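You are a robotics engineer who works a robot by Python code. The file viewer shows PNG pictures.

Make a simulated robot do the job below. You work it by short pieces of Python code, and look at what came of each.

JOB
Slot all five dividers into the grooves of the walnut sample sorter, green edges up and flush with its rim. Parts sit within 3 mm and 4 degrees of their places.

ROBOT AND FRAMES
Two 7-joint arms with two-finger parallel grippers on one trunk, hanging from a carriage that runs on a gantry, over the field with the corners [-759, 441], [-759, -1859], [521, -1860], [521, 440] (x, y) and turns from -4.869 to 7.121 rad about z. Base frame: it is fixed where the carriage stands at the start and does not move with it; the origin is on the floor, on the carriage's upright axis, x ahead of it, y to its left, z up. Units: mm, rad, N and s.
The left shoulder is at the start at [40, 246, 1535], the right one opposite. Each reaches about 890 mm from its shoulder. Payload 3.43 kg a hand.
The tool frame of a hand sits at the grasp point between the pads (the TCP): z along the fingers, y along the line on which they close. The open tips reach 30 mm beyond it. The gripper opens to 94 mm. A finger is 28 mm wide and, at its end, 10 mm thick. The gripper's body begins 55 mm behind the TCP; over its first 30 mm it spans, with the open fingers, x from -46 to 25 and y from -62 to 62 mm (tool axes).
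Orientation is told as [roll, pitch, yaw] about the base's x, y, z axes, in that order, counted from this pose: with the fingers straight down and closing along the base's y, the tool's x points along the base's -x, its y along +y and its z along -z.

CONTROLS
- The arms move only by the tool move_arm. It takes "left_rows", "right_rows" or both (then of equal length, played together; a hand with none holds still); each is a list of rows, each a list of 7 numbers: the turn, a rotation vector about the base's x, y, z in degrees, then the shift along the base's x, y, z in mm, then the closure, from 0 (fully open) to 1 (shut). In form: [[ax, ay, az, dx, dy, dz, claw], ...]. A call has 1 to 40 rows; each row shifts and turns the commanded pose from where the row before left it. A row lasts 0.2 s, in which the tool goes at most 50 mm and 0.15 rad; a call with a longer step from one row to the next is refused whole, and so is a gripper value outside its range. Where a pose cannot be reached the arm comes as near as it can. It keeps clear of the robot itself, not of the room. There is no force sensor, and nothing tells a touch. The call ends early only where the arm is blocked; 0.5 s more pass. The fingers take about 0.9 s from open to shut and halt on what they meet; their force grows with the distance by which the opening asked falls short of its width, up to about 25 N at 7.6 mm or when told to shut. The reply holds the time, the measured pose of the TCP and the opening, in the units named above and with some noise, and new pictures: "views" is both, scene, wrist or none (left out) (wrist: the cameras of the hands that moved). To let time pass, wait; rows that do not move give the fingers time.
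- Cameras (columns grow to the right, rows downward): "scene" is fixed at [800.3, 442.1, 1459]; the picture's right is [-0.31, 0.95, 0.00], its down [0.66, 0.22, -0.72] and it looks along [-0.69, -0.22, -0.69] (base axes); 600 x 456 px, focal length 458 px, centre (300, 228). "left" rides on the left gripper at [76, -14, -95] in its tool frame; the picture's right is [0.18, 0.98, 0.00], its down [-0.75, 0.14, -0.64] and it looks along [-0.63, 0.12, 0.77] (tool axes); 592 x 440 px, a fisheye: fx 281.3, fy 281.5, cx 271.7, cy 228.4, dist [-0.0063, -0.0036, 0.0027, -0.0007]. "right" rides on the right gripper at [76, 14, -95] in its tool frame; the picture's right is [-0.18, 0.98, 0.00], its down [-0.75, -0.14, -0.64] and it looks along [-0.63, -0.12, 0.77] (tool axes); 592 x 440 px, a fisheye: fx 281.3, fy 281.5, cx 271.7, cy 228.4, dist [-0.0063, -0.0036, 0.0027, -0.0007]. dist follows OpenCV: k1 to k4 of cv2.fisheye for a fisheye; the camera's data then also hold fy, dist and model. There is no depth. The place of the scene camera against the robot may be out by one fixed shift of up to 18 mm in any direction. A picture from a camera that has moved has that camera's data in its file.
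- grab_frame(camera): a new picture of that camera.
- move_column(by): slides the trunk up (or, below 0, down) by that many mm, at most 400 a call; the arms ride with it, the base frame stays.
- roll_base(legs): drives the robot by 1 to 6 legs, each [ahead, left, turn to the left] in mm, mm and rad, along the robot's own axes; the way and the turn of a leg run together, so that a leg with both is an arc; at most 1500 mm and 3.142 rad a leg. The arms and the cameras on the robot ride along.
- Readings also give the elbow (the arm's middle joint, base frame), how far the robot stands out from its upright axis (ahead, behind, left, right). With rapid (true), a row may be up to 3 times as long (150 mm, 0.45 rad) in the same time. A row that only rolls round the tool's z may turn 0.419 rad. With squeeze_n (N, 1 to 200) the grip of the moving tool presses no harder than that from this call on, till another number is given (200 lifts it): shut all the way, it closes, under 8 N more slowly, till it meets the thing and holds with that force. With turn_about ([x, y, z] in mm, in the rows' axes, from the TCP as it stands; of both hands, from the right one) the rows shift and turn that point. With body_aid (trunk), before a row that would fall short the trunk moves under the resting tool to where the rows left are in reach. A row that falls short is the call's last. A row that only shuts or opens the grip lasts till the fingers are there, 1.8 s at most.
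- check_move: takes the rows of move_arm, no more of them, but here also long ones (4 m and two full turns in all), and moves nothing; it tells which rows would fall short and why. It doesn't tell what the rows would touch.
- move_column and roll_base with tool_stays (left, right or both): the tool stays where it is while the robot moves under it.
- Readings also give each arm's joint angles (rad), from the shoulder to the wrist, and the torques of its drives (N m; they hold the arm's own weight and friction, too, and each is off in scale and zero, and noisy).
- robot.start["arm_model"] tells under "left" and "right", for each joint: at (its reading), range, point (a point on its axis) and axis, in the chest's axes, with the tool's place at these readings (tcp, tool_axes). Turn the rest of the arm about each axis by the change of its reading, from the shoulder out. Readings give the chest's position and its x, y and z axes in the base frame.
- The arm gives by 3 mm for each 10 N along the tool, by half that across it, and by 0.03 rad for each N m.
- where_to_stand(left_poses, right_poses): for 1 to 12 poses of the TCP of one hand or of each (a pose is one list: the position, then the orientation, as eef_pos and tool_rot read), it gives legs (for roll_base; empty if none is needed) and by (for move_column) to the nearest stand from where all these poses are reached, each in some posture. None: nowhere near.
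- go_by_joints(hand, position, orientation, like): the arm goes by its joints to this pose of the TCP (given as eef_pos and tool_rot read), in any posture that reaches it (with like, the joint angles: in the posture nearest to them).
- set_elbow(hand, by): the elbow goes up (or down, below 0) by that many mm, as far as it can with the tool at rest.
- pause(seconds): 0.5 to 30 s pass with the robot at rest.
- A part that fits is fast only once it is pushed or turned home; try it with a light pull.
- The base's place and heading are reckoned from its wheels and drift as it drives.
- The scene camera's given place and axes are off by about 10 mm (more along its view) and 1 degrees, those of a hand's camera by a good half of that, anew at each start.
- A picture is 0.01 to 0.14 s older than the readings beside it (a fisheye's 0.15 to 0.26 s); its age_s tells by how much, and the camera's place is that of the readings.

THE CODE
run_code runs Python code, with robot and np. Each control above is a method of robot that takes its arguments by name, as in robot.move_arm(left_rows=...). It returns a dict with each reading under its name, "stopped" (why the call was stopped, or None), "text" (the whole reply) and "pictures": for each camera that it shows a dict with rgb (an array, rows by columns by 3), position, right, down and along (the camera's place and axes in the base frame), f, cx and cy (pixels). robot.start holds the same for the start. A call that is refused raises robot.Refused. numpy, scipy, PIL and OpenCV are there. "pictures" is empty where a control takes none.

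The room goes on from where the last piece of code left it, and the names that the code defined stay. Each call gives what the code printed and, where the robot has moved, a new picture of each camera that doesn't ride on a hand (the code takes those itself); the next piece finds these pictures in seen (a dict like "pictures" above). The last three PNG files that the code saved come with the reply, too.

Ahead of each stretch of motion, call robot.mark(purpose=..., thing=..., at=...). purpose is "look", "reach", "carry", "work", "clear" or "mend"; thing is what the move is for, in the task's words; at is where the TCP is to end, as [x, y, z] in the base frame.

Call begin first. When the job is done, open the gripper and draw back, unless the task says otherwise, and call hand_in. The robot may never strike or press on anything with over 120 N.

Request:
begin()

```text
The code runs in /workdir/runs/start0.
clock: 0.0
left_eef_pos: [343.3, 504.4, 1074.2]
left_tool_rot: [0.0, 0.0, 0.0]
left_width: 94.0
left_joint angles: [0.049, -0.002, 0.756, 1.805, -0.133, -1.841, -0.627]
left_joint torques: [12.44, 6.98, -0.8, 11.61, 0.01, -0.03, 0.15]
left_elbow: [75.2, 266.3, 1197.1]
right_eef_pos: [385.9, 69.4, 1069.2]
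right_tool_rot: [-0.001, -0.001, -0.001]
right_width: 93.8
right_joint angles: [0.175, -0.155, -0.73, 1.557, 0.016, -1.791, 0.73]
right_joint torques: [10.2, -9.8, 0.12, 8.82, 0.01, 0.04, 0.05]
right_elbow: [121.9, -171.6, 1212.7]
trunk travel left (down, up): [-688.0, 93.0]
robot x, y, heading: [-1.3, -1.1, 0.003]
stands out: [440.0, 94.0, 567.0, 312.0]
chest position: [-0.9, 0.0, 1535.3]
chest axes: [[1.0, 0.0, 0.0], [0.0, 1.0, 0.0], [0.0, 0.0, 1.0]]
at 0 s; pictures: scene
```

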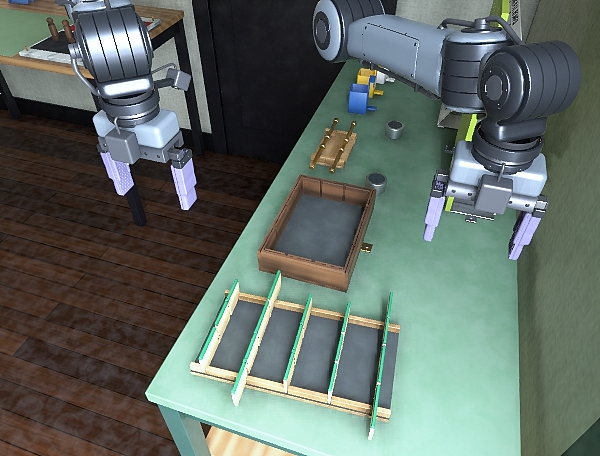

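```python
import pprint, cv2
from PIL import Image
s=robot.start
for k,v in s.items():
    if k!='pictures': print(k, v)
print({k:{a:b for a,b in v.items() if a!='rgb'} for k,v in s['pictures'].items()})
P={}
for c in ['scene','left','right']:
    r=robot.grab_frame(camera=c)
    p=r['pictures'][c]; P[c]=p
    print(c,{a:b for a,b in p.items() if a!='rgb'})
im=Image.fromarray(P['scene']['rgb']).crop((160,140,440,456)).resize((1120,1264),Image.LANCZOS); im.save('s0.png')
Image.fromarray(P['left']['rgb']).resize((1184,880),Image.LANCZOS).save('l0.png')
Image.fromarray(P['right']['rgb']).resize((1184,880),Image.LANCZOS).save('r0.png')
```

```text
stopped None
text clock: 0.0
left_eef_pos: [343.3, 504.4, 1074.2]
left_tool_rot: [0.0, 0.0, 0.0]
left_width: 94.0
left_joint angles: [0.049, -0.002, 0.756, 1.805, -0.133, -1.841, -0.627]
left_joint torques: [12.44, 6.98, -0.8, 11.61, 0.01, -0.03, 0.15]
left_elbow: [75.2, 266.3, 1197.1]
right_eef_pos: [385.9, 69.4, 1069.2]
right_tool_rot: [-0.001, -0.001, -0.001]
right_width: 93.8
right_joint angles: [0.175, -0.155, -0.73, 1.557, 0.016, -1.791, 0.73]
right_joint torques: [10.2, -9.8, 0.12, 8.82, 0.01, 0.04, 0.05]
right_elbow: [121.9, -171.6, 1212.7]
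trunk travel left (down, up): [-688.0, 93.0]
robot x, y, heading: [-1.3, -1.1, 0.003]
stands out: [440.0, 94.0, 567.0, 312.0]
chest position: [-0.9, 0.0, 1535.3]
chest axes: [[1.0, 0.0, 0.0], [0.0, 1.0, 0.0], [0.0, 0.0, 1.0]]
clock 0.0
left_eef_pos [343.3, 504.4, 1074.2]
left_tool_rot [0.0, 0.0, 0.0]
left_width 94.0
left_joint angles [0.049, -0.002, 0.756, 1.805, -0.133, -1.841, -0.627]
left_joint torques [12.44, 6.98, -0.8, 11.61, 0.01, -0.03, 0.15]
left_elbow [75.2, 266.3, 1197.1]
right_eef_pos [385.9, 69.4, 1069.2]
right_tool_rot [-0.001, -0.001, -0.001]
right_width 93.8
right_joint angles [0.175, -0.155, -0.73, 1.557, 0.016, -1.791, 0.73]
right_joint torques [10.2, -9.8, 0.12, 8.82, 0.01, 0.04, 0.05]
right_elbow [121.9, -171.6, 1212.7]
trunk travel left (down, up) [-688.0, 93.0]
robot x, y, heading [-1.3, -1.1, 0.003]
stands out [440.0, 94.0, 567.0, 312.0]
chest position [-0.9, 0.0, 1535.3]
chest axes [[1.0, 0.0, 0.0], [0.0, 1.0, 0.0], [0.0, 0.0, 1.0]]
arm_model {'left': {'at': [0.04835, -0.00244, 0.7552, 1.80537, -0.13195, -1.84097, -0.62745], 'range': [[-1.15192, 2.96706], [-0.40143, 2.56563], [-2.56563, 2.56563], [0.03491, 2.51327], [-1.46608, 1.46608], [-2.00713, 2.00713], [-3.00197, 3.00197]], 'point': [[40.0, 173.2, 0.0], [40.0, 246.2, 0.0], [44.9, 245.9, -101.5], [79.1, 266.8, -337.3], [282.9, 460.6, -292.6], [343.9, 504.8, -271.7], [343.9, 504.8, -326.7]], 'axis': [[0.0, -1.0, 0.0], [0.9988, 0.0, 0.0483], [-0.0483, 0.0024, 0.9988], [0.6846, -0.7281, 0.0349], [-0.216, -0.1569, 0.9637], [0.5871, -0.8095, -0.0002], [0.0001, -0.0002, 1.0]], 'slides': [False, False, False, False, False, False, False], 'tcp': [343.9, 504.8, -461.7], 'tool_axes': [[-1.0, 0.0, 0.0001], [0.0, 1.0, 0.0002], [-0.0001, 0.0002, -1.0]]}, 'right': {'at': [0.17506, -0.15464, -0.73025, 1.55718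, 0.01501, -1.79018, 0.72885], 'range': [[-1.15192, 2.96706], [-0.40143, 2.56563], [-2.56563, 2.56563], [0.03491, 2.51327], [-1.46608, 1.46608], [-2.00713, 2.00713], [-3.00197, 3.00197]], 'point': [[40.0, -173.2, 0.0], [40.0, -246.2, 0.0], [57.5, -230.5, -98.9], [120.7, -173.4, -322.4], [329.0, 18.2, -291.3], [385.9, 69.0, -274.3], [385.9, 69.0, -329.3]], 'axis': [[0.0, -1.0, 0.0], [-0.9847, 0.0, -0.1742], [0.1721, 0.154, -0.973], [0.6768, -0.7362, 0.0032], [0.1624, 0.145, -0.976], [0.666, -0.746, 0.0], [0.0, 0.0, -1.0]], 'slides': [False, False, False, False, False, False, False], 'tcp': [385.9, 69.0, -464.3], 'tool_axes': [[-1.0, 0.0001, 0.0], [0.0001, 1.0, 0.0], [0.0, 0.0, -1.0]]}}
{'scene': {'position': array([ 800.3,  442.1, 1459. ]), 'right': array([-0.3111,  0.9504,  0.    ]), 'down': array([ 0.6578,  0.2153, -0.7217]), 'along': array([-0.6859, -0.2245, -0.6922]), 'f': 457.5, 'cx': 300.0, 'cy': 228.0, 'age_s': 0.049}, 'right': {'position': array([ 309.8,   82.5, 1165.4]), 'right': array([ 1.867e-01,  9.824e-01, -6.000e-04]), 'down': array([ 0.7548, -0.1431,  0.6402]), 'along': array([ 0.6288, -0.1199, -0.7682]), 'f': 281.3, 'cx': 271.7, 'cy': 228.4, 'fy': 281.5, 'dist': array([-0.0063, -0.0036,  0.0027, -0.0007]), 'model': 'fisheye', 'age_s': 0.226}, 'left': {'position': array([ 269.2,  490.2, 1168.4]), 'right': array([-0.1841,  0.9829,  0.    ]), 'down': array([0.7535, 0.1411, 0.6421]), 'along': array([ 0.6311,  0.1182, -0.7667]), 'f': 281.3, 'cx': 271.7, 'cy': 228.4, 'fy': 281.5, 'dist': array([-0.0063, -0.0036,  0.0027, -0.0007]), 'model': 'fisheye', 'age_s': 0.214}}
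scene {'position': array([ 800.3,  442.1, 1459. ]), 'right': array([-0.3111,  0.9504,  0.    ]), 'down': array([ 0.6578,  0.2153, -0.7217]), 'along': array([-0.6859, -0.2245, -0.6922]), 'f': 457.5, 'cx': 300.0, 'cy': 228.0, 'age_s': 0.049}
left {'position': array([ 269.2,  490.2, 1168.4]), 'right': array([-0.1841,  0.9829,  0.    ]), 'down': array([0.7535, 0.1411, 0.6421]), 'along': array([ 0.6311,  0.1182, -0.7667]), 'f': 281.3, 'cx': 271.7, 'cy': 228.4, 'fy': 281.5, 'dist': array([-0.0063, -0.0036,  0.0027, -0.0007]), 'model': 'fisheye', 'age_s': 0.214}
right {'position': array([ 309.8,   82.5, 1165.4]), 'right': array([ 1.867e-01,  9.824e-01, -6.000e-04]), 'down': array([ 0.7548, -0.1431,  0.6402]), 'along': array([ 0.6288, -0.1199, -0.7682]), 'f': 281.3, 'cx': 271.7, 'cy': 228.4, 'fy': 281.5, 'dist': array([-0.0063, -0.0036,  0.0027, -0.0007]), 'model': 'fisheye', 'age_s': 0.226}
at 0 s; pictures: s0.png, l0.png, r0.png
```

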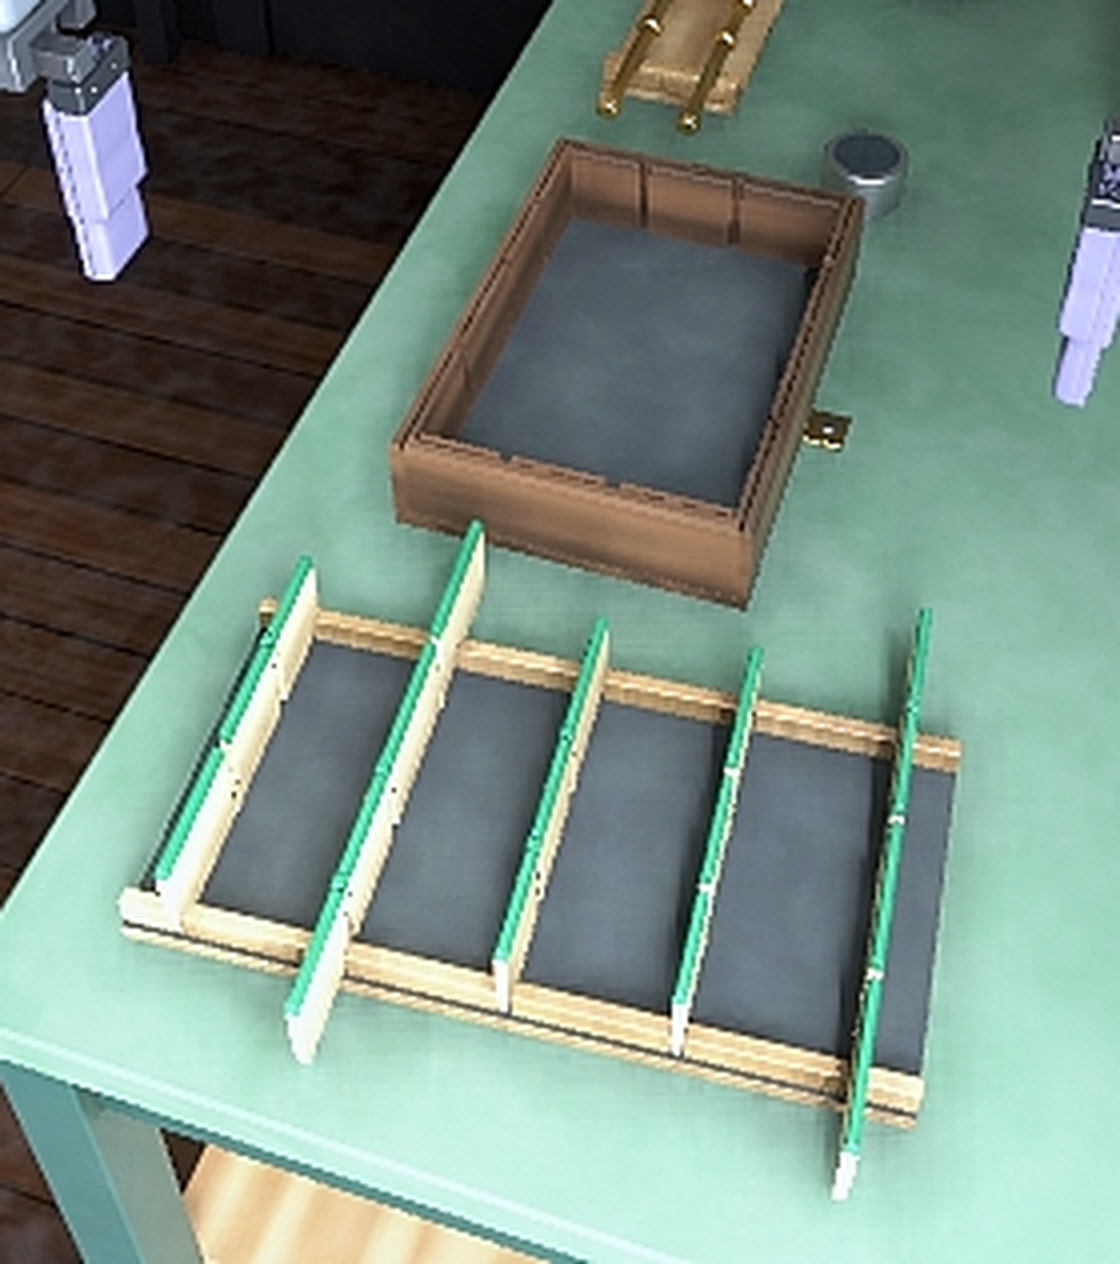

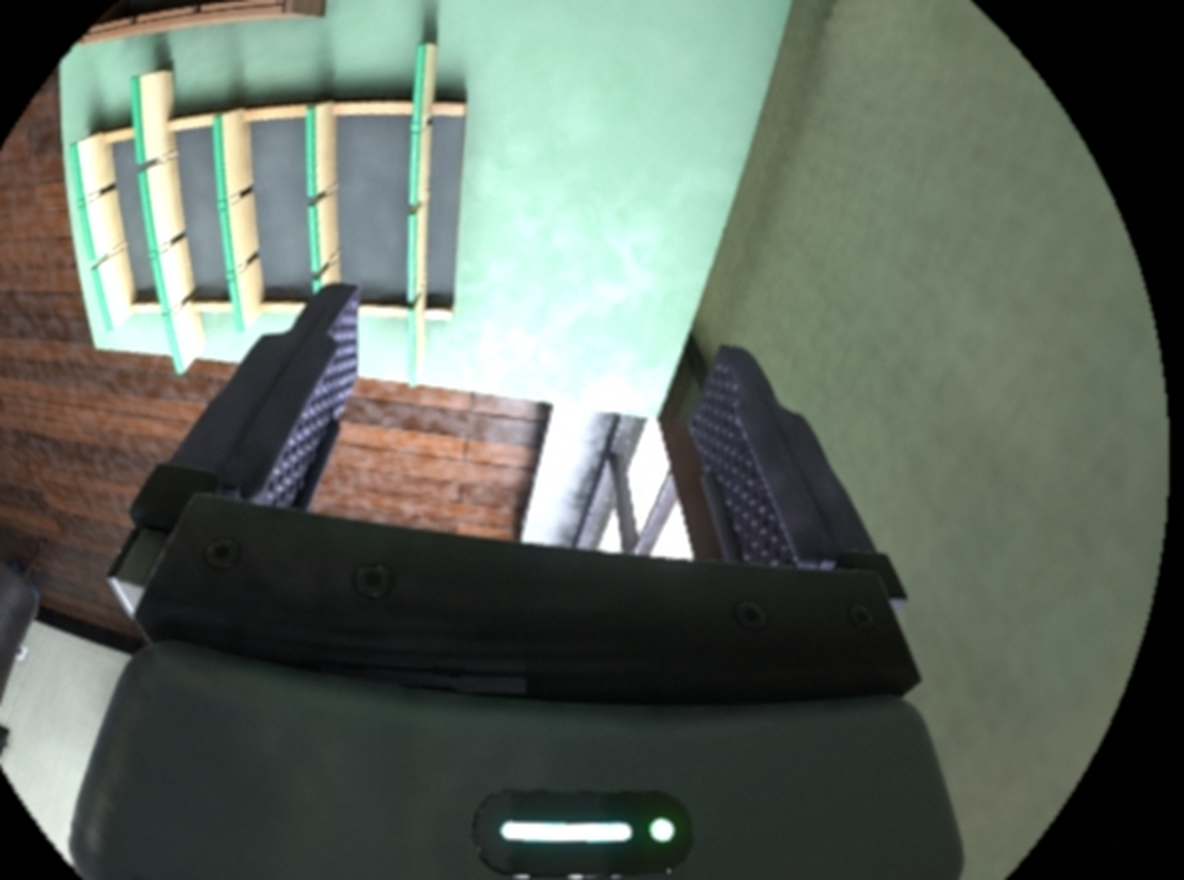

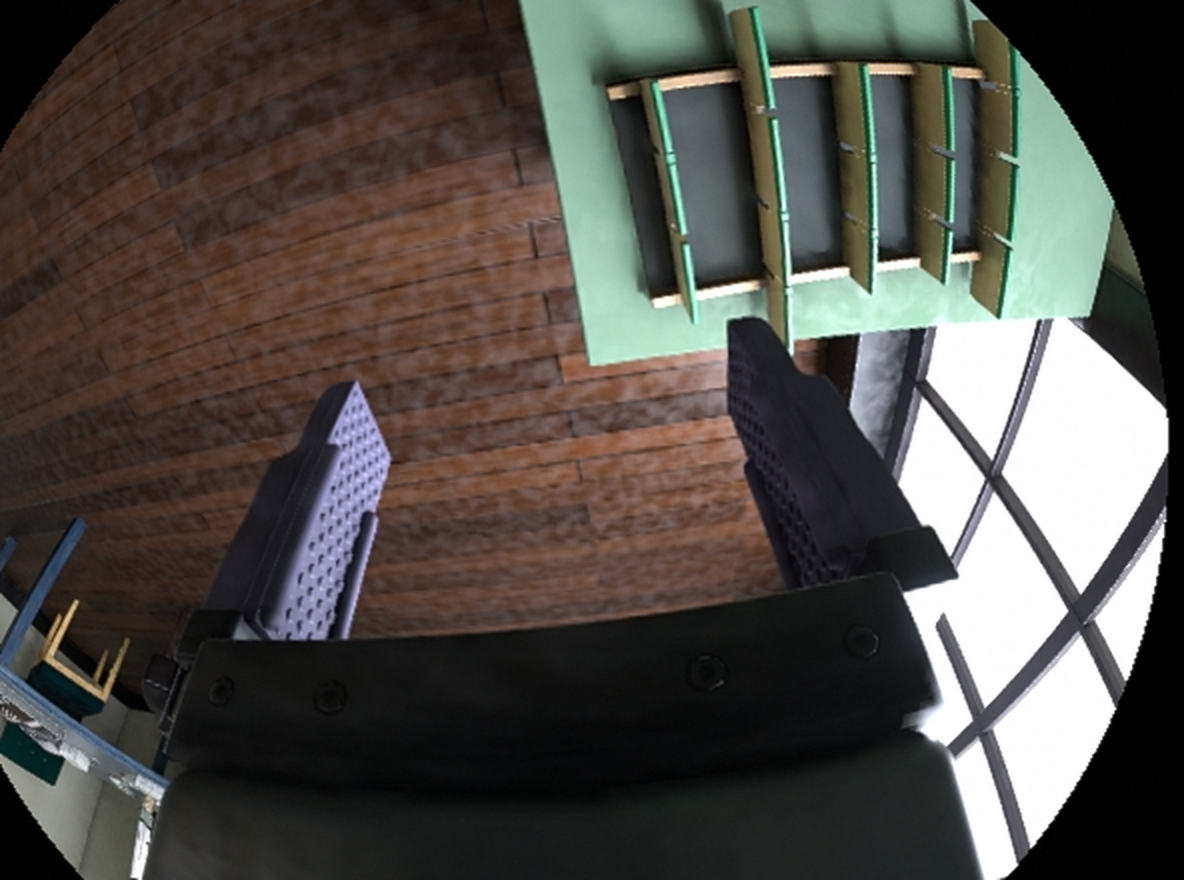

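```python
def grab(c,n=4):
    ims=[];ps=[]
    for i in range(n):
        r=robot.grab_frame(camera=c); p=r['pictures'][c]; ims.append(p['rgb'].astype(float)); ps.append(p)
    q=dict(p); q['rgb']=np.clip(np.mean(ims,0),0,255).astype(np.uint8)
    for k in ['position','right','down','along']:
        q[k]=np.mean([x[k] for x in ps],0)
    q['r']={k:v for k,v in r.items() if k not in('pictures','text')}
    return q
def axes(p):
    R=np.array([p['right'],p['down'],p['along']],float)
    U,_,Vt=np.linalg.svd(R); return U@Vt
def ray(p,u,v):
    R=axes(p)
    x=(u-p['cx'])/p['f']; y=(v-p['cy'])/p.get('fy',p['f'])
    if p.get('model')=='fisheye':
        k=p['dist']; td=np.hypot(x,y); t=td
        for _ in range(10):
            t=td/(1+k[0]*t**2+k[1]*t**4+k[2]*t**6+k[3]*t**8)
        d=np.array([np.sin(t)*x/td,np.sin(t)*y/td,np.cos(t)])
    else:
        d=np.array([x,y,1.]); d/=np.linalg.norm(d)
    return R.T@d
def proj(p,X):
    X=np.asarray(X,float); R=axes(p); c=(X-p['position'])@R.T
    if p.get('model')=='fisheye':
        k=p['dist']; r=np.hypot(c[...,0],c[...,1]); t=np.arctan2(r,c[...,2])
        td=t*(1+k[0]*t**2+k[1]*t**4+k[2]*t**6+k[3]*t**8)
        return np.stack([p['cx']+p['f']*td*c[...,0]/r,p['cy']+p['fy']*td*c[...,1]/r],-1)
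    return np.stack([p['cx']+p['f']*c[...,0]/c[...,2],p['cy']+p['f']*c[...,1]/c[...,2]],-1)
def onz(p,u,v,z):
    d=ray(p,u,v); return p['position']+d*(z-p['position'][2])/d[2]
def tri(obs):
    A=np.zeros((3,3));b=np.zeros(3)
    for p,u,v in obs:
        d=ray(p,u,v);M=np.eye(3)-np.outer(d,d);A+=M;b+=M@p['position']
    X=np.linalg.solve(A,b)
    return X,[np.round(proj(p,X)-[u,v],1) for p,u,v in obs]
def zoom(p,box,s,name,grid=True,gamma=1.0,pts=None,step=10):
    rgb=p['rgb']
    if gamma!=1: rgb=(255*(rgb/255.)**gamma).astype(np.uint8)
    x0,y0,x1,y1=box
    im=np.array(Image.fromarray(rgb).crop(box).resize(((x1-x0)*s,(y1-y0)*s),Image.BICUBIC))
    if grid:
        for x in range((x0//step+1)*step,x1,step):
            X=int((x-x0+.5)*s); cv2.line(im,(X,0),(X,8),(255,255,0),1)
            if x%(2*step)==0: cv2.putText(im,str(x),(X-12,20),0,0.4,(255,255,0),1)
        for y in range((y0//step+1)*step,y1,step):
            Y=int((y-y0+.5)*s); cv2.line(im,(0,Y),(8,Y),(255,255,0),1)
            if y%(2*step)==0: cv2.putText(im,str(y),(10,Y+4),0,0.4,(255,255,0),1)
    if pts is not None:
        for u,v in pts:
            cv2.circle(im,(int((u-x0+.5)*s),int((v-y0+.5)*s)),2,(255,0,0),-1)
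    Image.fromarray(im).save(name)
P0={c:grab(c,6) for c in ['scene','left','right']}
zoom(P0['left'],(20,0,250,200),6,'a.png')
zoom(P0['right'],(290,0,530,190),6,'b.png',gamma=0.7)
zoom(P0['scene'],(180,260,410,450),6,'c.png')
```

```text
at 0 s; pictures: a.png, b.png, c.png
```

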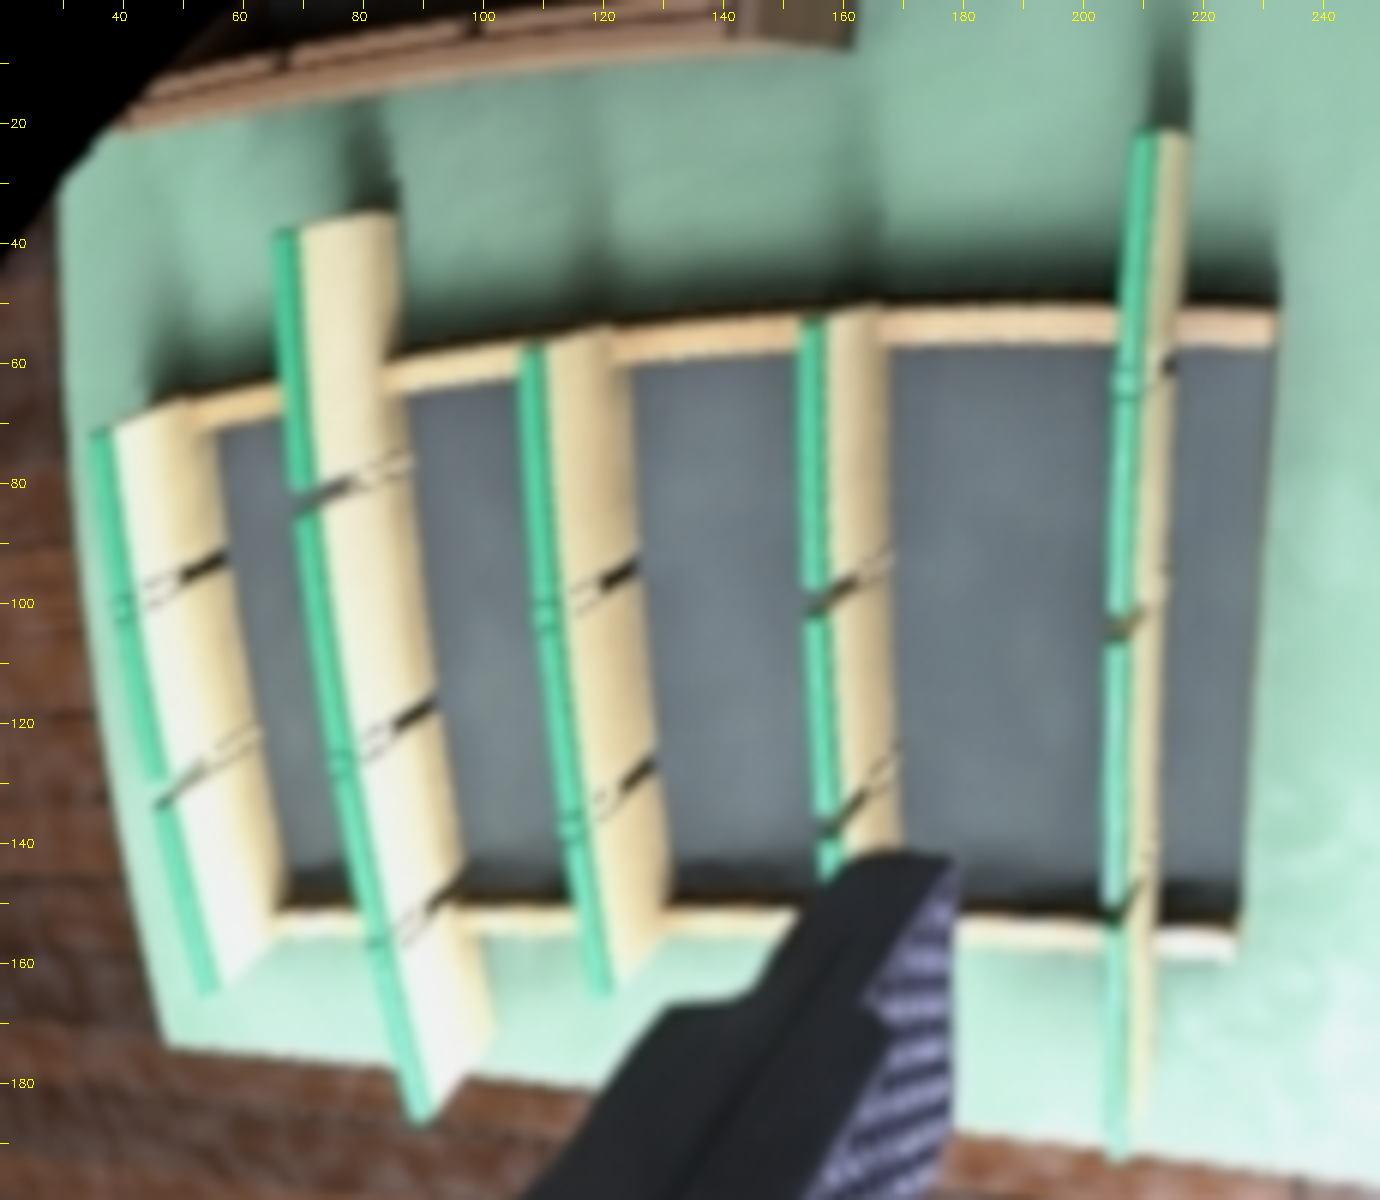

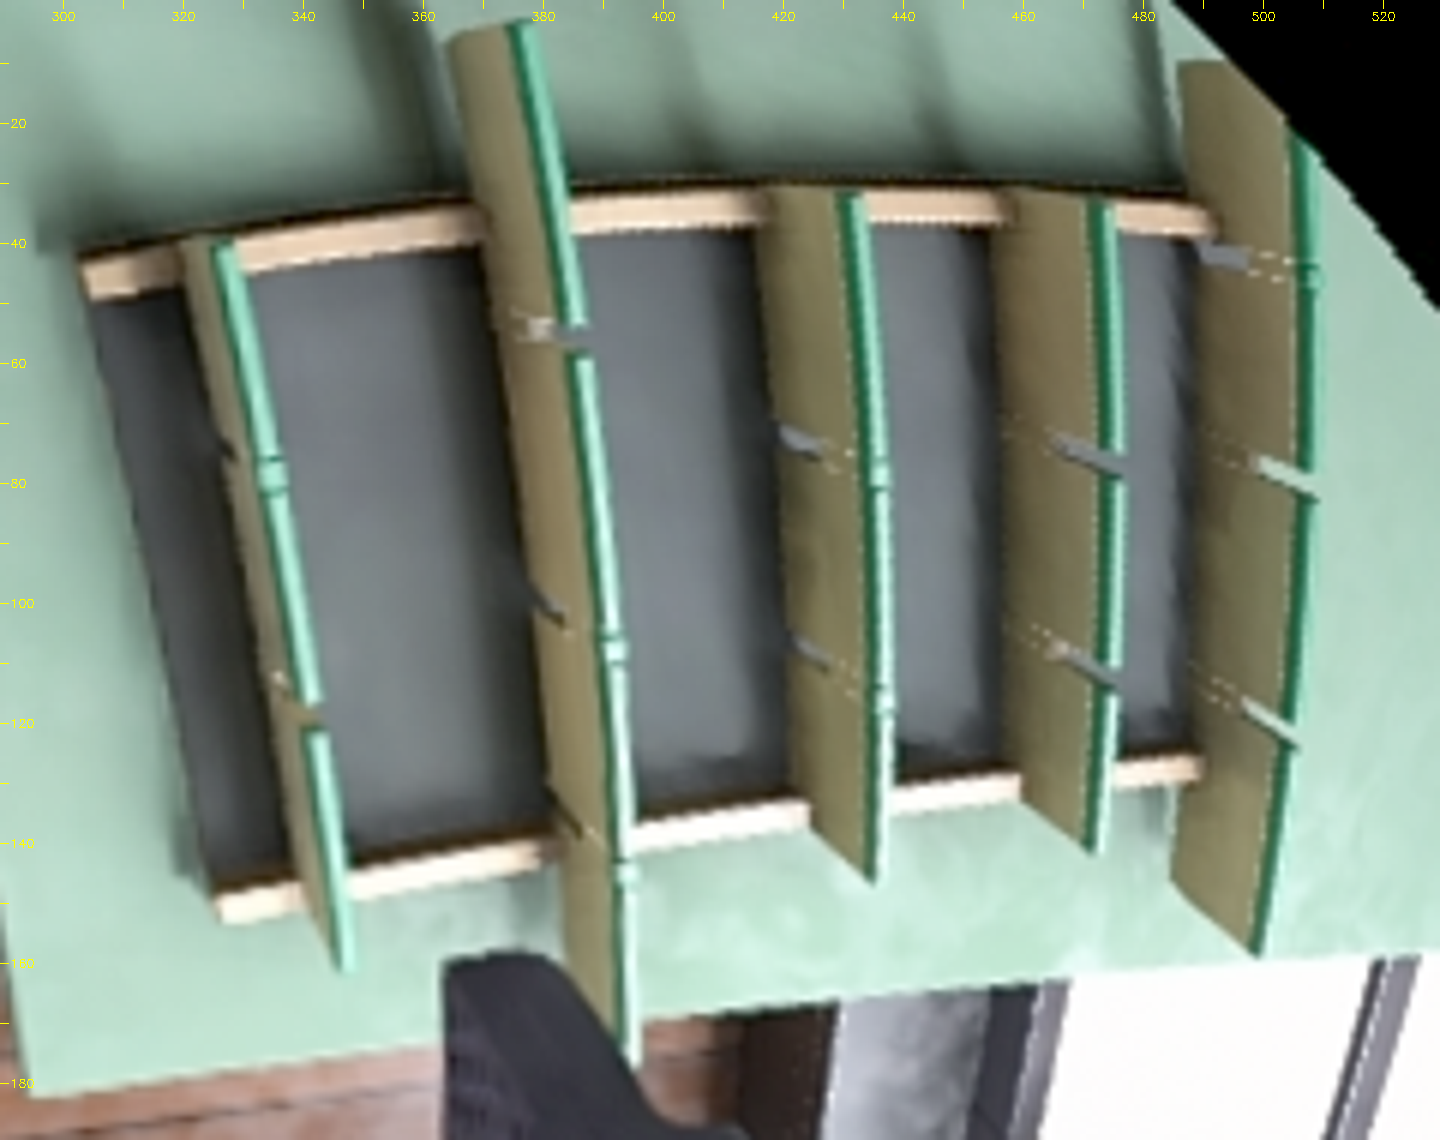

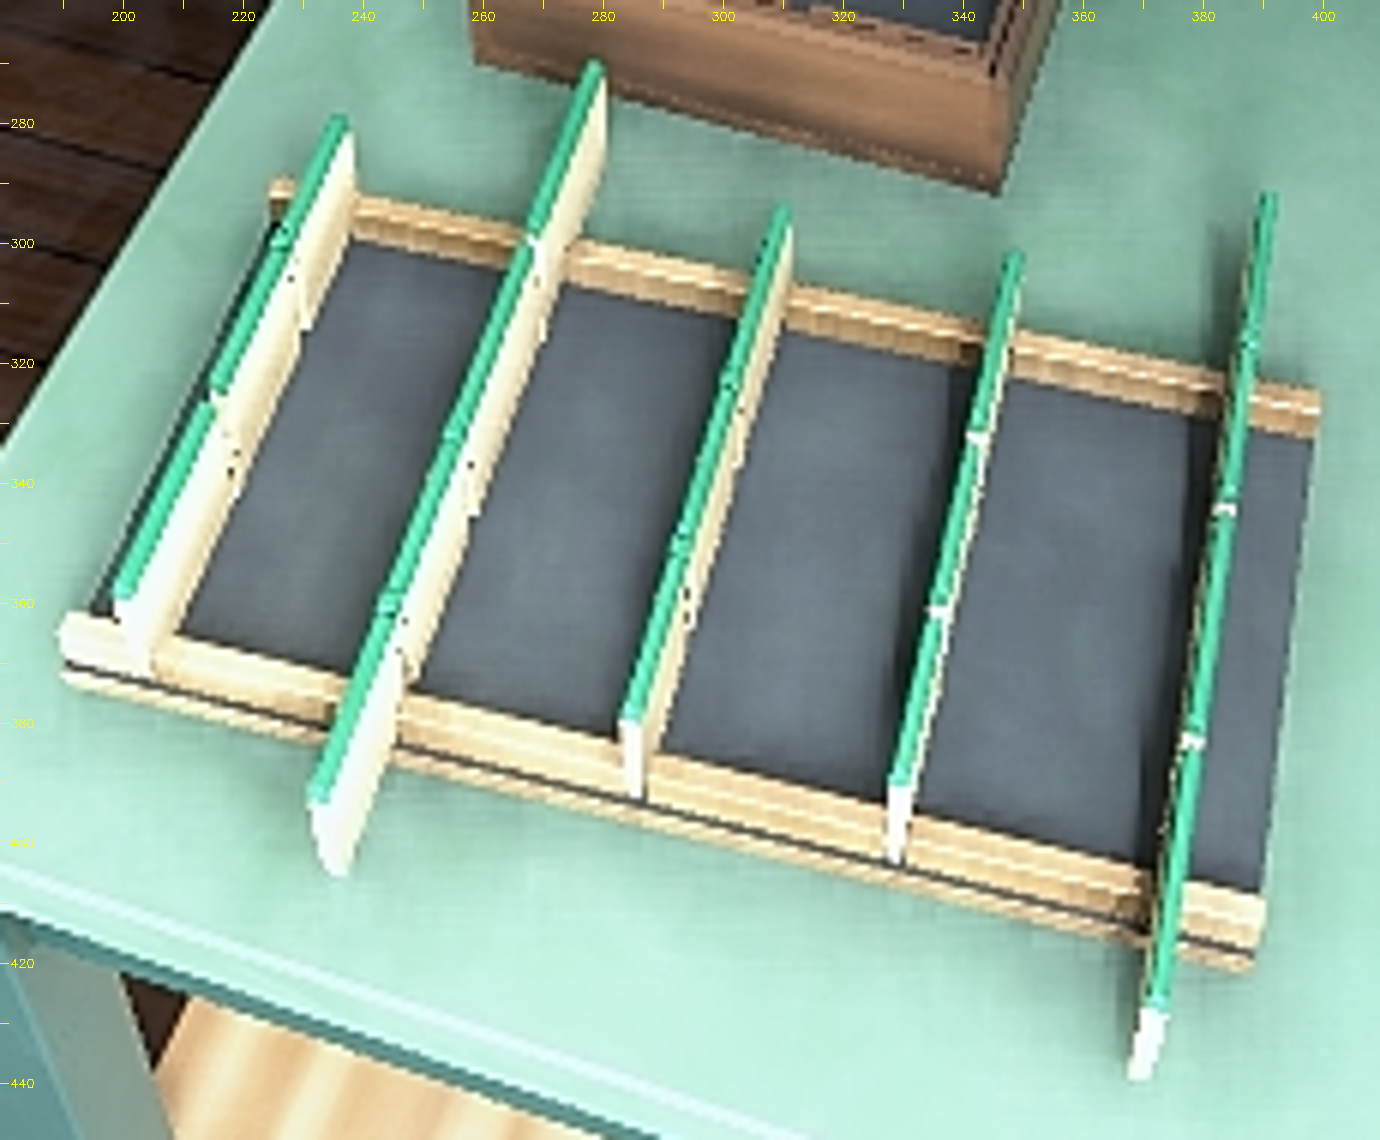

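```python
L,R,S=P0['left'],P0['right'],P0['scene']
obs0={
'D1a':[(L,36.2,71.2),(R,326.7,39.5),(S,236,279)],
'D1b':[(L,54.2,165),(R,347.2,161.3),(S,199.8,359.2)],
'D2a':[(L,67,37.8),(R,375.7,3.2),(S,278.8,269.8)],
'D2b':[(L,89.5,186.7),(S,232.5,392.8)],
'D3a':[(L,108.2,57),(R,431.2,31.5),(S,310,293.7)],
'D3b':[(L,120,165.3),(R,435.8,146.5),(S,284.7,379.8)],
'D4a':[(L,154.8,52.5),(R,473.2,32.8),(S,348.7,301.8)],
'D4b':[(R,472.5,141.5),(S,329.5,390.5)],
'D5a':[(L,210.3,21.2),(S,391,292)],
'D5b':[(L,205.7,192.8),(R,499.8,158.7),(S,372,427.8)],
'D1n1':[(L,40,101),(R,335,78.5),(S,226.3,299)],
'D1n2':[(L,46,131.5),(R,342,119),(S,215,325.5)],
'D2n1':[(L,69.5,83),(R,385.7,56),(S,268,300)],
'D2n2':[(L,76,126.5),(R,392,107.5),(S,255,331.5)],
'D2n3':[(L,82,155),(R,393.7,144.5),(S,244,360)],
'D3n1':[(L,110.5,101.5),(R,436,78),(S,301,323)],
'D3n2':[(L,114.5,137),(R,437,116),(S,293,350)],
'D4n1':[(L,155.2,100),(R,475,77),(S,342,332.5)],
'D4n2':[(L,157.5,137),(R,474.5,112.5),(S,335.5,361)],
'D5n1':[(L,207,63.5),(R,508,45),(S,387.7,316)],
'D5n2':[(L,205.7,104),(R,507.5,80.5),(S,383.5,344)],
'D5n3':[(L,205,151.5),(R,504,122),(S,378,382.5)],
}
for k,o in obs0.items():
    X,e=tri(o); print(k,X.round(1),e, '| LR', tri(o[:2])[0].round(1))
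zoom(S,(245,165,390,300),9,'c.png',gamma=0.7)
```

```text
D1a [323.9 150.9 814.6] [array([ 4.3, -0.3]), array([ 4.8, -2.4]), array([-6.1, -2.4])] | LR [324.5 144.  817.8]
D1b [491.3 161.3 814.2] [array([4.1, 0.9]), array([ 4.2, -3.8]), array([-8.1, -3.3])] | LR [491.2 153.8 817.8]
D2a [279.7 217.9 814.4] [array([ 5.4, -0.1]), array([ 4.6, -2. ]), array([-6.2, -1.9])] | LR [280.7 210.4 817.4]
D2b [524.2 239.2 818.7] [array([5.5, 0.9]), array([-4.7, -5.1])] | LR [524.2 239.2 818.7]
D3a [314.6 290.5 814.2] [array([6.1, 1. ]), array([ 3. , -1.8]), array([-6.1, -2. ])] | LR [314.8 283.  818.1]
D3b [482.9 301.3 813.3] [array([5.4, 2.2]), array([ 2.4, -3. ]), array([-7.7, -2.7])] | LR [481.5 293.5 817.6]
D4a [310.1 360.1 814.5] [array([7.3, 2. ]), array([ 1.8, -1.3]), array([-6.1, -2.4])] | LR [309.7 352.1 819.8]
D4b [481.6 378.3 809.1] [array([ 2.9, -2. ]), array([-3.7,  2.1])] | LR [481.6 378.3 809.1]
D5a [266.5 427.7 818.6] [array([8.5, 2.7]), array([-5.2, -3.2])] | LR [266.5 427.7 818.6]
D5b [514.  442.9 813.7] [array([6. , 2.9]), array([ 0.9, -1.9]), array([-8.1, -2.3])] | LR [510.7 434.  819. ]
D1n1 [373.2 154.4 816.6] [array([3.8, 0.1]), array([ 4.8, -3.2]), array([-6.5, -2.1])] | LR [374.1 147.3 818.7]
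D1n2 [427.7 158.  815.3] [array([4.1, 0.8]), array([ 4.4, -3.7]), array([-7.2, -2.8])] | LR [428.  150.7 818.6]
D2n1 [349.2 222.7 814.3] [array([6.1, 0.7]), array([ 3.8, -2.2]), array([-6.8, -3.1])] | LR [348.9 214.8 819.5]
D2n2 [418.4 227.1 815.9] [array([4.9, 1.1]), array([ 3.4, -2.9]), array([-6.8, -2.6])] | LR [418.1 219.9 819.7]
D2n3 [471.2 229.6 814.4] [array([4.8, 2.8]), array([ 2.8, -4.6]), array([-7.3, -3. ])] | LR [470.2 222.3 818.7]
D3n1 [378.8 294.5 815.6] [array([6. , 1.5]), array([ 2.6, -2.2]), array([-6.4, -2.4])] | LR [378.3 287.  819.9]
D3n2 [433.2 298.  816.8] [array([5.4, 1.8]), array([ 2.9, -2.9]), array([-7.3, -2.1])] | LR [432.8 290.2 820.1]
D4n1 [375.1 364.1 814.5] [array([7. , 2.2]), array([ 1.9, -1.8]), array([-6.8, -2.4])] | LR [374.1 355.7 819.6]
D4n2 [429.6 367.5 814.9] [array([6.3, 2.6]), array([ 1.8, -2.3]), array([-7.1, -2.2])] | LR [428.2 359.5 819.4]
D5n1 [320.  430.  815.5] [array([8.1, 2.1]), array([ 1.1, -0.6]), array([-6.5, -2.1])] | LR [319.3 421.  821.5]
D5n2 [375.5 433.5 814. ] [array([7.3, 3.1]), array([ 1. , -1.7]), array([-6.8, -2. ])] | LR [374.1 424.7 819.6]
D5n3 [445.  437.5 813.6] [array([6.4, 3.1]), array([ 1.4, -2.3]), array([-7.7, -1.6])] | LR [443.5 428.9 817.8]
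at 0 s; pictures: c.png
```

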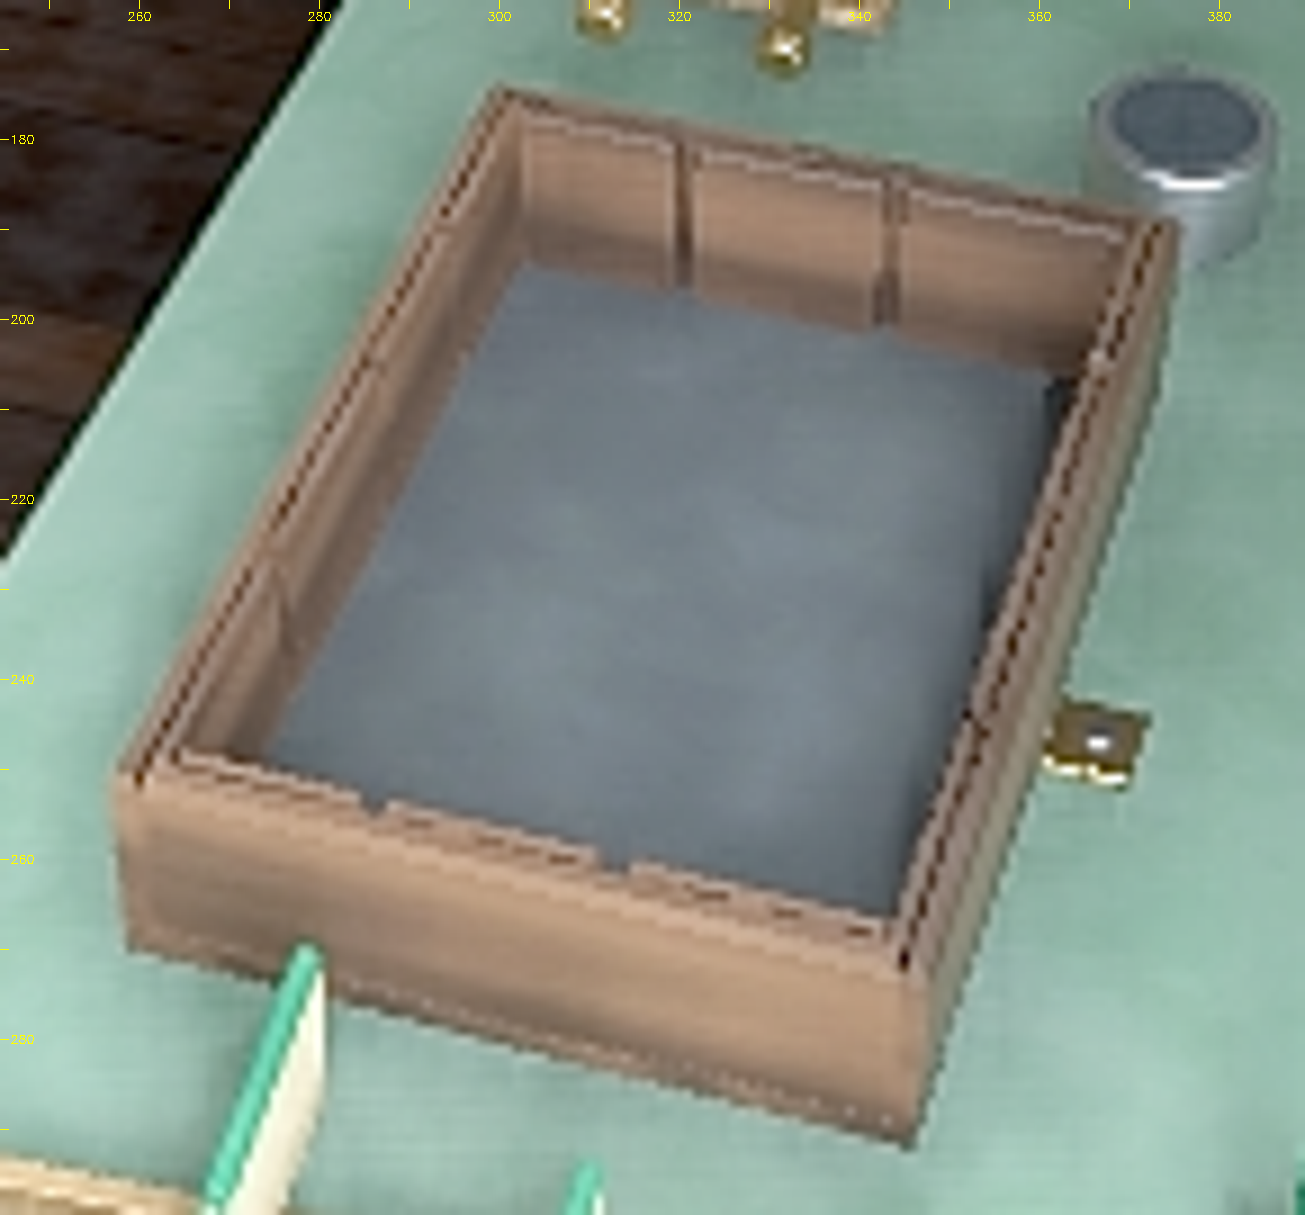

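```python
rows=[]
for i in range(12):
    r=robot.grab_frame(camera='left'); p=r['pictures']['left']
    print(r.get('left_eef_pos'),r.get('left_tool_rot'),p['position'],p['right'],p['along'],r.get('clock'))
print(r.keys()); print(r['text'])
```

```text
None None [ 269.2  490.2 1168.4] [-0.1841  0.9829  0.    ] [ 0.6311  0.1182 -0.7667] None
None None [ 269.2  490.2 1168.4] [-0.1841  0.9829  0.    ] [ 0.6311  0.1182 -0.7667] None
None None [ 269.2  490.2 1168.4] [-0.1841  0.9829  0.    ] [ 0.6311  0.1182 -0.7667] None
None None [ 269.2  490.2 1168.4] [-0.1841  0.9829  0.    ] [ 0.6311  0.1182 -0.7667] None
None None [ 269.2  490.2 1168.4] [-0.1841  0.9829  0.    ] [ 0.6311  0.1182 -0.7667] None
None None [ 269.2  490.2 1168.4] [-0.1841  0.9829  0.    ] [ 0.6311  0.1182 -0.7667] None
None None [ 269.2  490.2 1168.4] [-0.1841  0.9829  0.    ] [ 0.6311  0.1182 -0.7667] None
None None [ 269.2  490.2 1168.4] [-0.1841  0.9829  0.    ] [ 0.6311  0.1182 -0.7667] None
None None [ 269.2  490.2 1168.4] [-0.1841  0.9829  0.    ] [ 0.6311  0.1182 -0.7667] None
None None [ 269.2  490.2 1168.4] [-0.1841  0.9829  0.    ] [ 0.6311  0.1182 -0.7667] None
None None [ 269.2  490.2 1168.4] [-0.1841  0.9829  0.    ] [ 0.6311  0.1182 -0.7667] None
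None None [ 269.2  490.2 1168.4] [-0.1841  0.9829  0.    ] [ 0.6311  0.1182 -0.7667] None
dict_keys(['stopped', 'text', 'taken', 'pictures'])
taken
at 0 s; pictures: none, as the robot has not moved
```

```python
from scipy.optimize import least_squares
from scipy.spatial.transform import Rotation as Rot
def adj(p,x):
    q=dict(p); R=axes(p)@Rot.from_rotvec(x[3:6]).as_matrix().T
    q['right'],q['down'],q['along']=R; q['position']=p['position']+x[:3]; return q
names=list(obs0)
X0=np.array([tri(obs0[k])[0] for k in names])
def res(x):
    cams={id(L):adj(L,x[0:6]),id(R):adj(R,x[6:12]),id(S):adj(S,x[12:18])}
    z=x[18]; XY=x[19:].reshape(-1,2); o=[]
    for k,xy in zip(names,XY):
        for p,u,v in obs0[k]:
            o+=list((proj(cams[id(p)],[xy[0],xy[1],z])-[u,v])/0.5)
    o+=list(x[0:3]/3)+list(x[3:6]/0.006)+list(x[6:9]/3)+list(x[9:12]/0.006)+list(x[12:15]/9)+list(x[15:18]/0.011)
    return np.array(o)
sol=least_squares(res,np.r_[np.zeros(18),816,X0[:,:2].ravel()],x_scale='jac')
x=sol.x; np.set_printoptions(suppress=True,linewidth=160)
print(x[:18].reshape(3,6).round(4),x[18],np.sqrt(np.mean(sol.fun**2)))
for k,xy in zip(names,x[19:].reshape(-1,2)): print(k,xy.round(1))
S1=adj(S,x[12:18]);L1=adj(L,x[:6]);R1=adj(R,x[6:12])
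# table corner, box corner
print('table corner',tri([(L1,47,173.5),(R1,294,182),(S1,145.5,393)]))
print('box corner top',tri([(L1,143,6),(S1,346.5,273.5)]),'bottom',tri([(L1,161.5,7),(S1,346,291.5)]))
for z in [805,810,815,820]:
    print(z,[onz(S1,u,v,z)[:2].round(1) for u,v in [(300,174),(375.5,189),(346.7,274),(257,250.5)]])
```

```text
[[  1.486    1.2986   2.8991   0.0049  -0.0022   0.0013]
 [ -1.0899   0.3429  -3.7406   0.0019   0.0004   0.0026]
 [ -3.5656 -14.7725   7.5752  -0.0023  -0.0064   0.0048]] 817.0650961789243 0.7216939370359281
D1a [325.2 144.6]
D1b [492.1 155.9]
D2a [281.1 210.8]
D2b [528.  228.9]
D3a [315.3 283.5]
D3b [482.6 295.4]
D4a [310.4 353. ]
D4b [478.1 365.1]
D5a [266.4 419.2]
D5b [512.6 436.7]
D1n1 [374.5 147.9]
D1n2 [428.8 152. ]
D2n1 [350.1 215.9]
D2n2 [419.1 220.8]
D2n3 [471.8 223.8]
D3n1 [379.3 287.8]
D3n2 [433.5 291.5]
D4n1 [375.  357.2]
D4n2 [429.2 361. ]
D5n1 [320.  422.8]
D5n2 [375.  426.6]
D5n3 [443.8 431.1]
table corner (array([547.73353926,  76.53599393, 760.27716216]), [array([ 0.6, -0.7]), array([0.3, 0.8]), array([-0.6, -0.7])])
box corner top (array([247.84656164, 331.69872761, 815.96336028]), [array([1. , 0.3]), array([-0.6, -0.6])]) bottom (array([246.4127235 , 334.7723867 , 760.65845812]), [array([0.3, 0.1]), array([-0.2, -0.2])])
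805 [array([-24.1, 151.4]), array([-24.4, 332.4]), array([240.7, 332.1]), array([237.2, 148.7])]
810 [array([-17.9, 153.5]), array([-18.2, 333.1]), array([244.9, 332.8]), array([241.5, 150.8])]
815 [array([-11.7, 155.6]), array([-12. , 333.8]), array([249.1, 333.5]), array([245.7, 152.9])]
820 [array([ -5.5, 157.7]), array([ -5.8, 334.5]), array([253.3, 334.2]), array([249.9, 155. ])]
at 0 s; pictures: none, as the robot has not moved
```

```python
def rectify(p,o,ex,ey,w,h,s=4,gamma=1.0):
    # image columns along ex, rows along ey, origin o (3D)
    a,b=np.meshgrid((np.arange(int(w*s))+.5)/s,(np.arange(int(h*s))+.5)/s)
    X=np.array(o,float)+a[...,None]*np.array(ex,float)+b[...,None]*np.array(ey,float)
    uv=proj(p,X).astype(np.float32)
    im=cv2.remap(p['rgb'],uv[...,0],uv[...,1],cv2.INTER_CUBIC)
    if gamma!=1: im=(255*(im/255.)**gamma).astype(np.uint8)
    return im
def ticks(im,a0,b0,s,step=10,sb=1):
    h,w=im.shape[:2]; im=im.copy()
    for a in np.arange(np.ceil(a0/step)*step,a0+w/s,step):
        X=int((a-a0)*s); cv2.line(im,(X,0),(X,7),(255,255,0),1)
        if a%(2*step)==0: cv2.putText(im,'%d'%a,(X-12,19),0,0.4,(255,255,0),1)
    for k in np.arange(-2000,2000,step):
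        Y=int((k-b0)*sb*s)
        if 0<=Y<h:
            cv2.line(im,(0,Y),(7,Y),(255,255,0),1)
            if k%(2*step)==0: cv2.putText(im,'%d'%k,(9,Y+4),0,0.4,(255,255,0),1)
    return im
Sg=grab('scene',20); S1=adj(Sg,x[12:18])
im=rectify(S1,[-30,350,815],[1,0,0],[0,-1,0],300,220,4,0.7)
Image.fromarray(ticks(im,-30,350,4,sb=-1)).save('a.png')
im=rectify(S1,[-30,163,825],[1,0,0],[0,0,-1],300,70,4,0.6)
Image.fromarray(ticks(im,-30,825,4,sb=-1)).save('b.png')
poses=[]
for pos,yaw in [([402,359,815],.07),([395,428,815],.07),([402,150,815],.07),([400,219,815],.07),([406,290,815],.07),([50,240,815],1.57),([50,240,815],-1.57),([180,240,815],1.57),([180,240,815],-1.57),([120,210,815],0),([120,265,815],0),([120,265,815],3.1)]:
    poses.append(pos+[0,0,yaw])
print(robot.where_to_stand(left_poses=poses))
```

```text
{'stopped': None, 'text': 'legs: [[75.0, 0.0, 0.0]]\nby: -100.0', 'legs': [[75.0, 0.0, 0.0]], 'by': -100.0, 'pictures': {}}
at 0 s; pictures: scene, a.png, b.png
```

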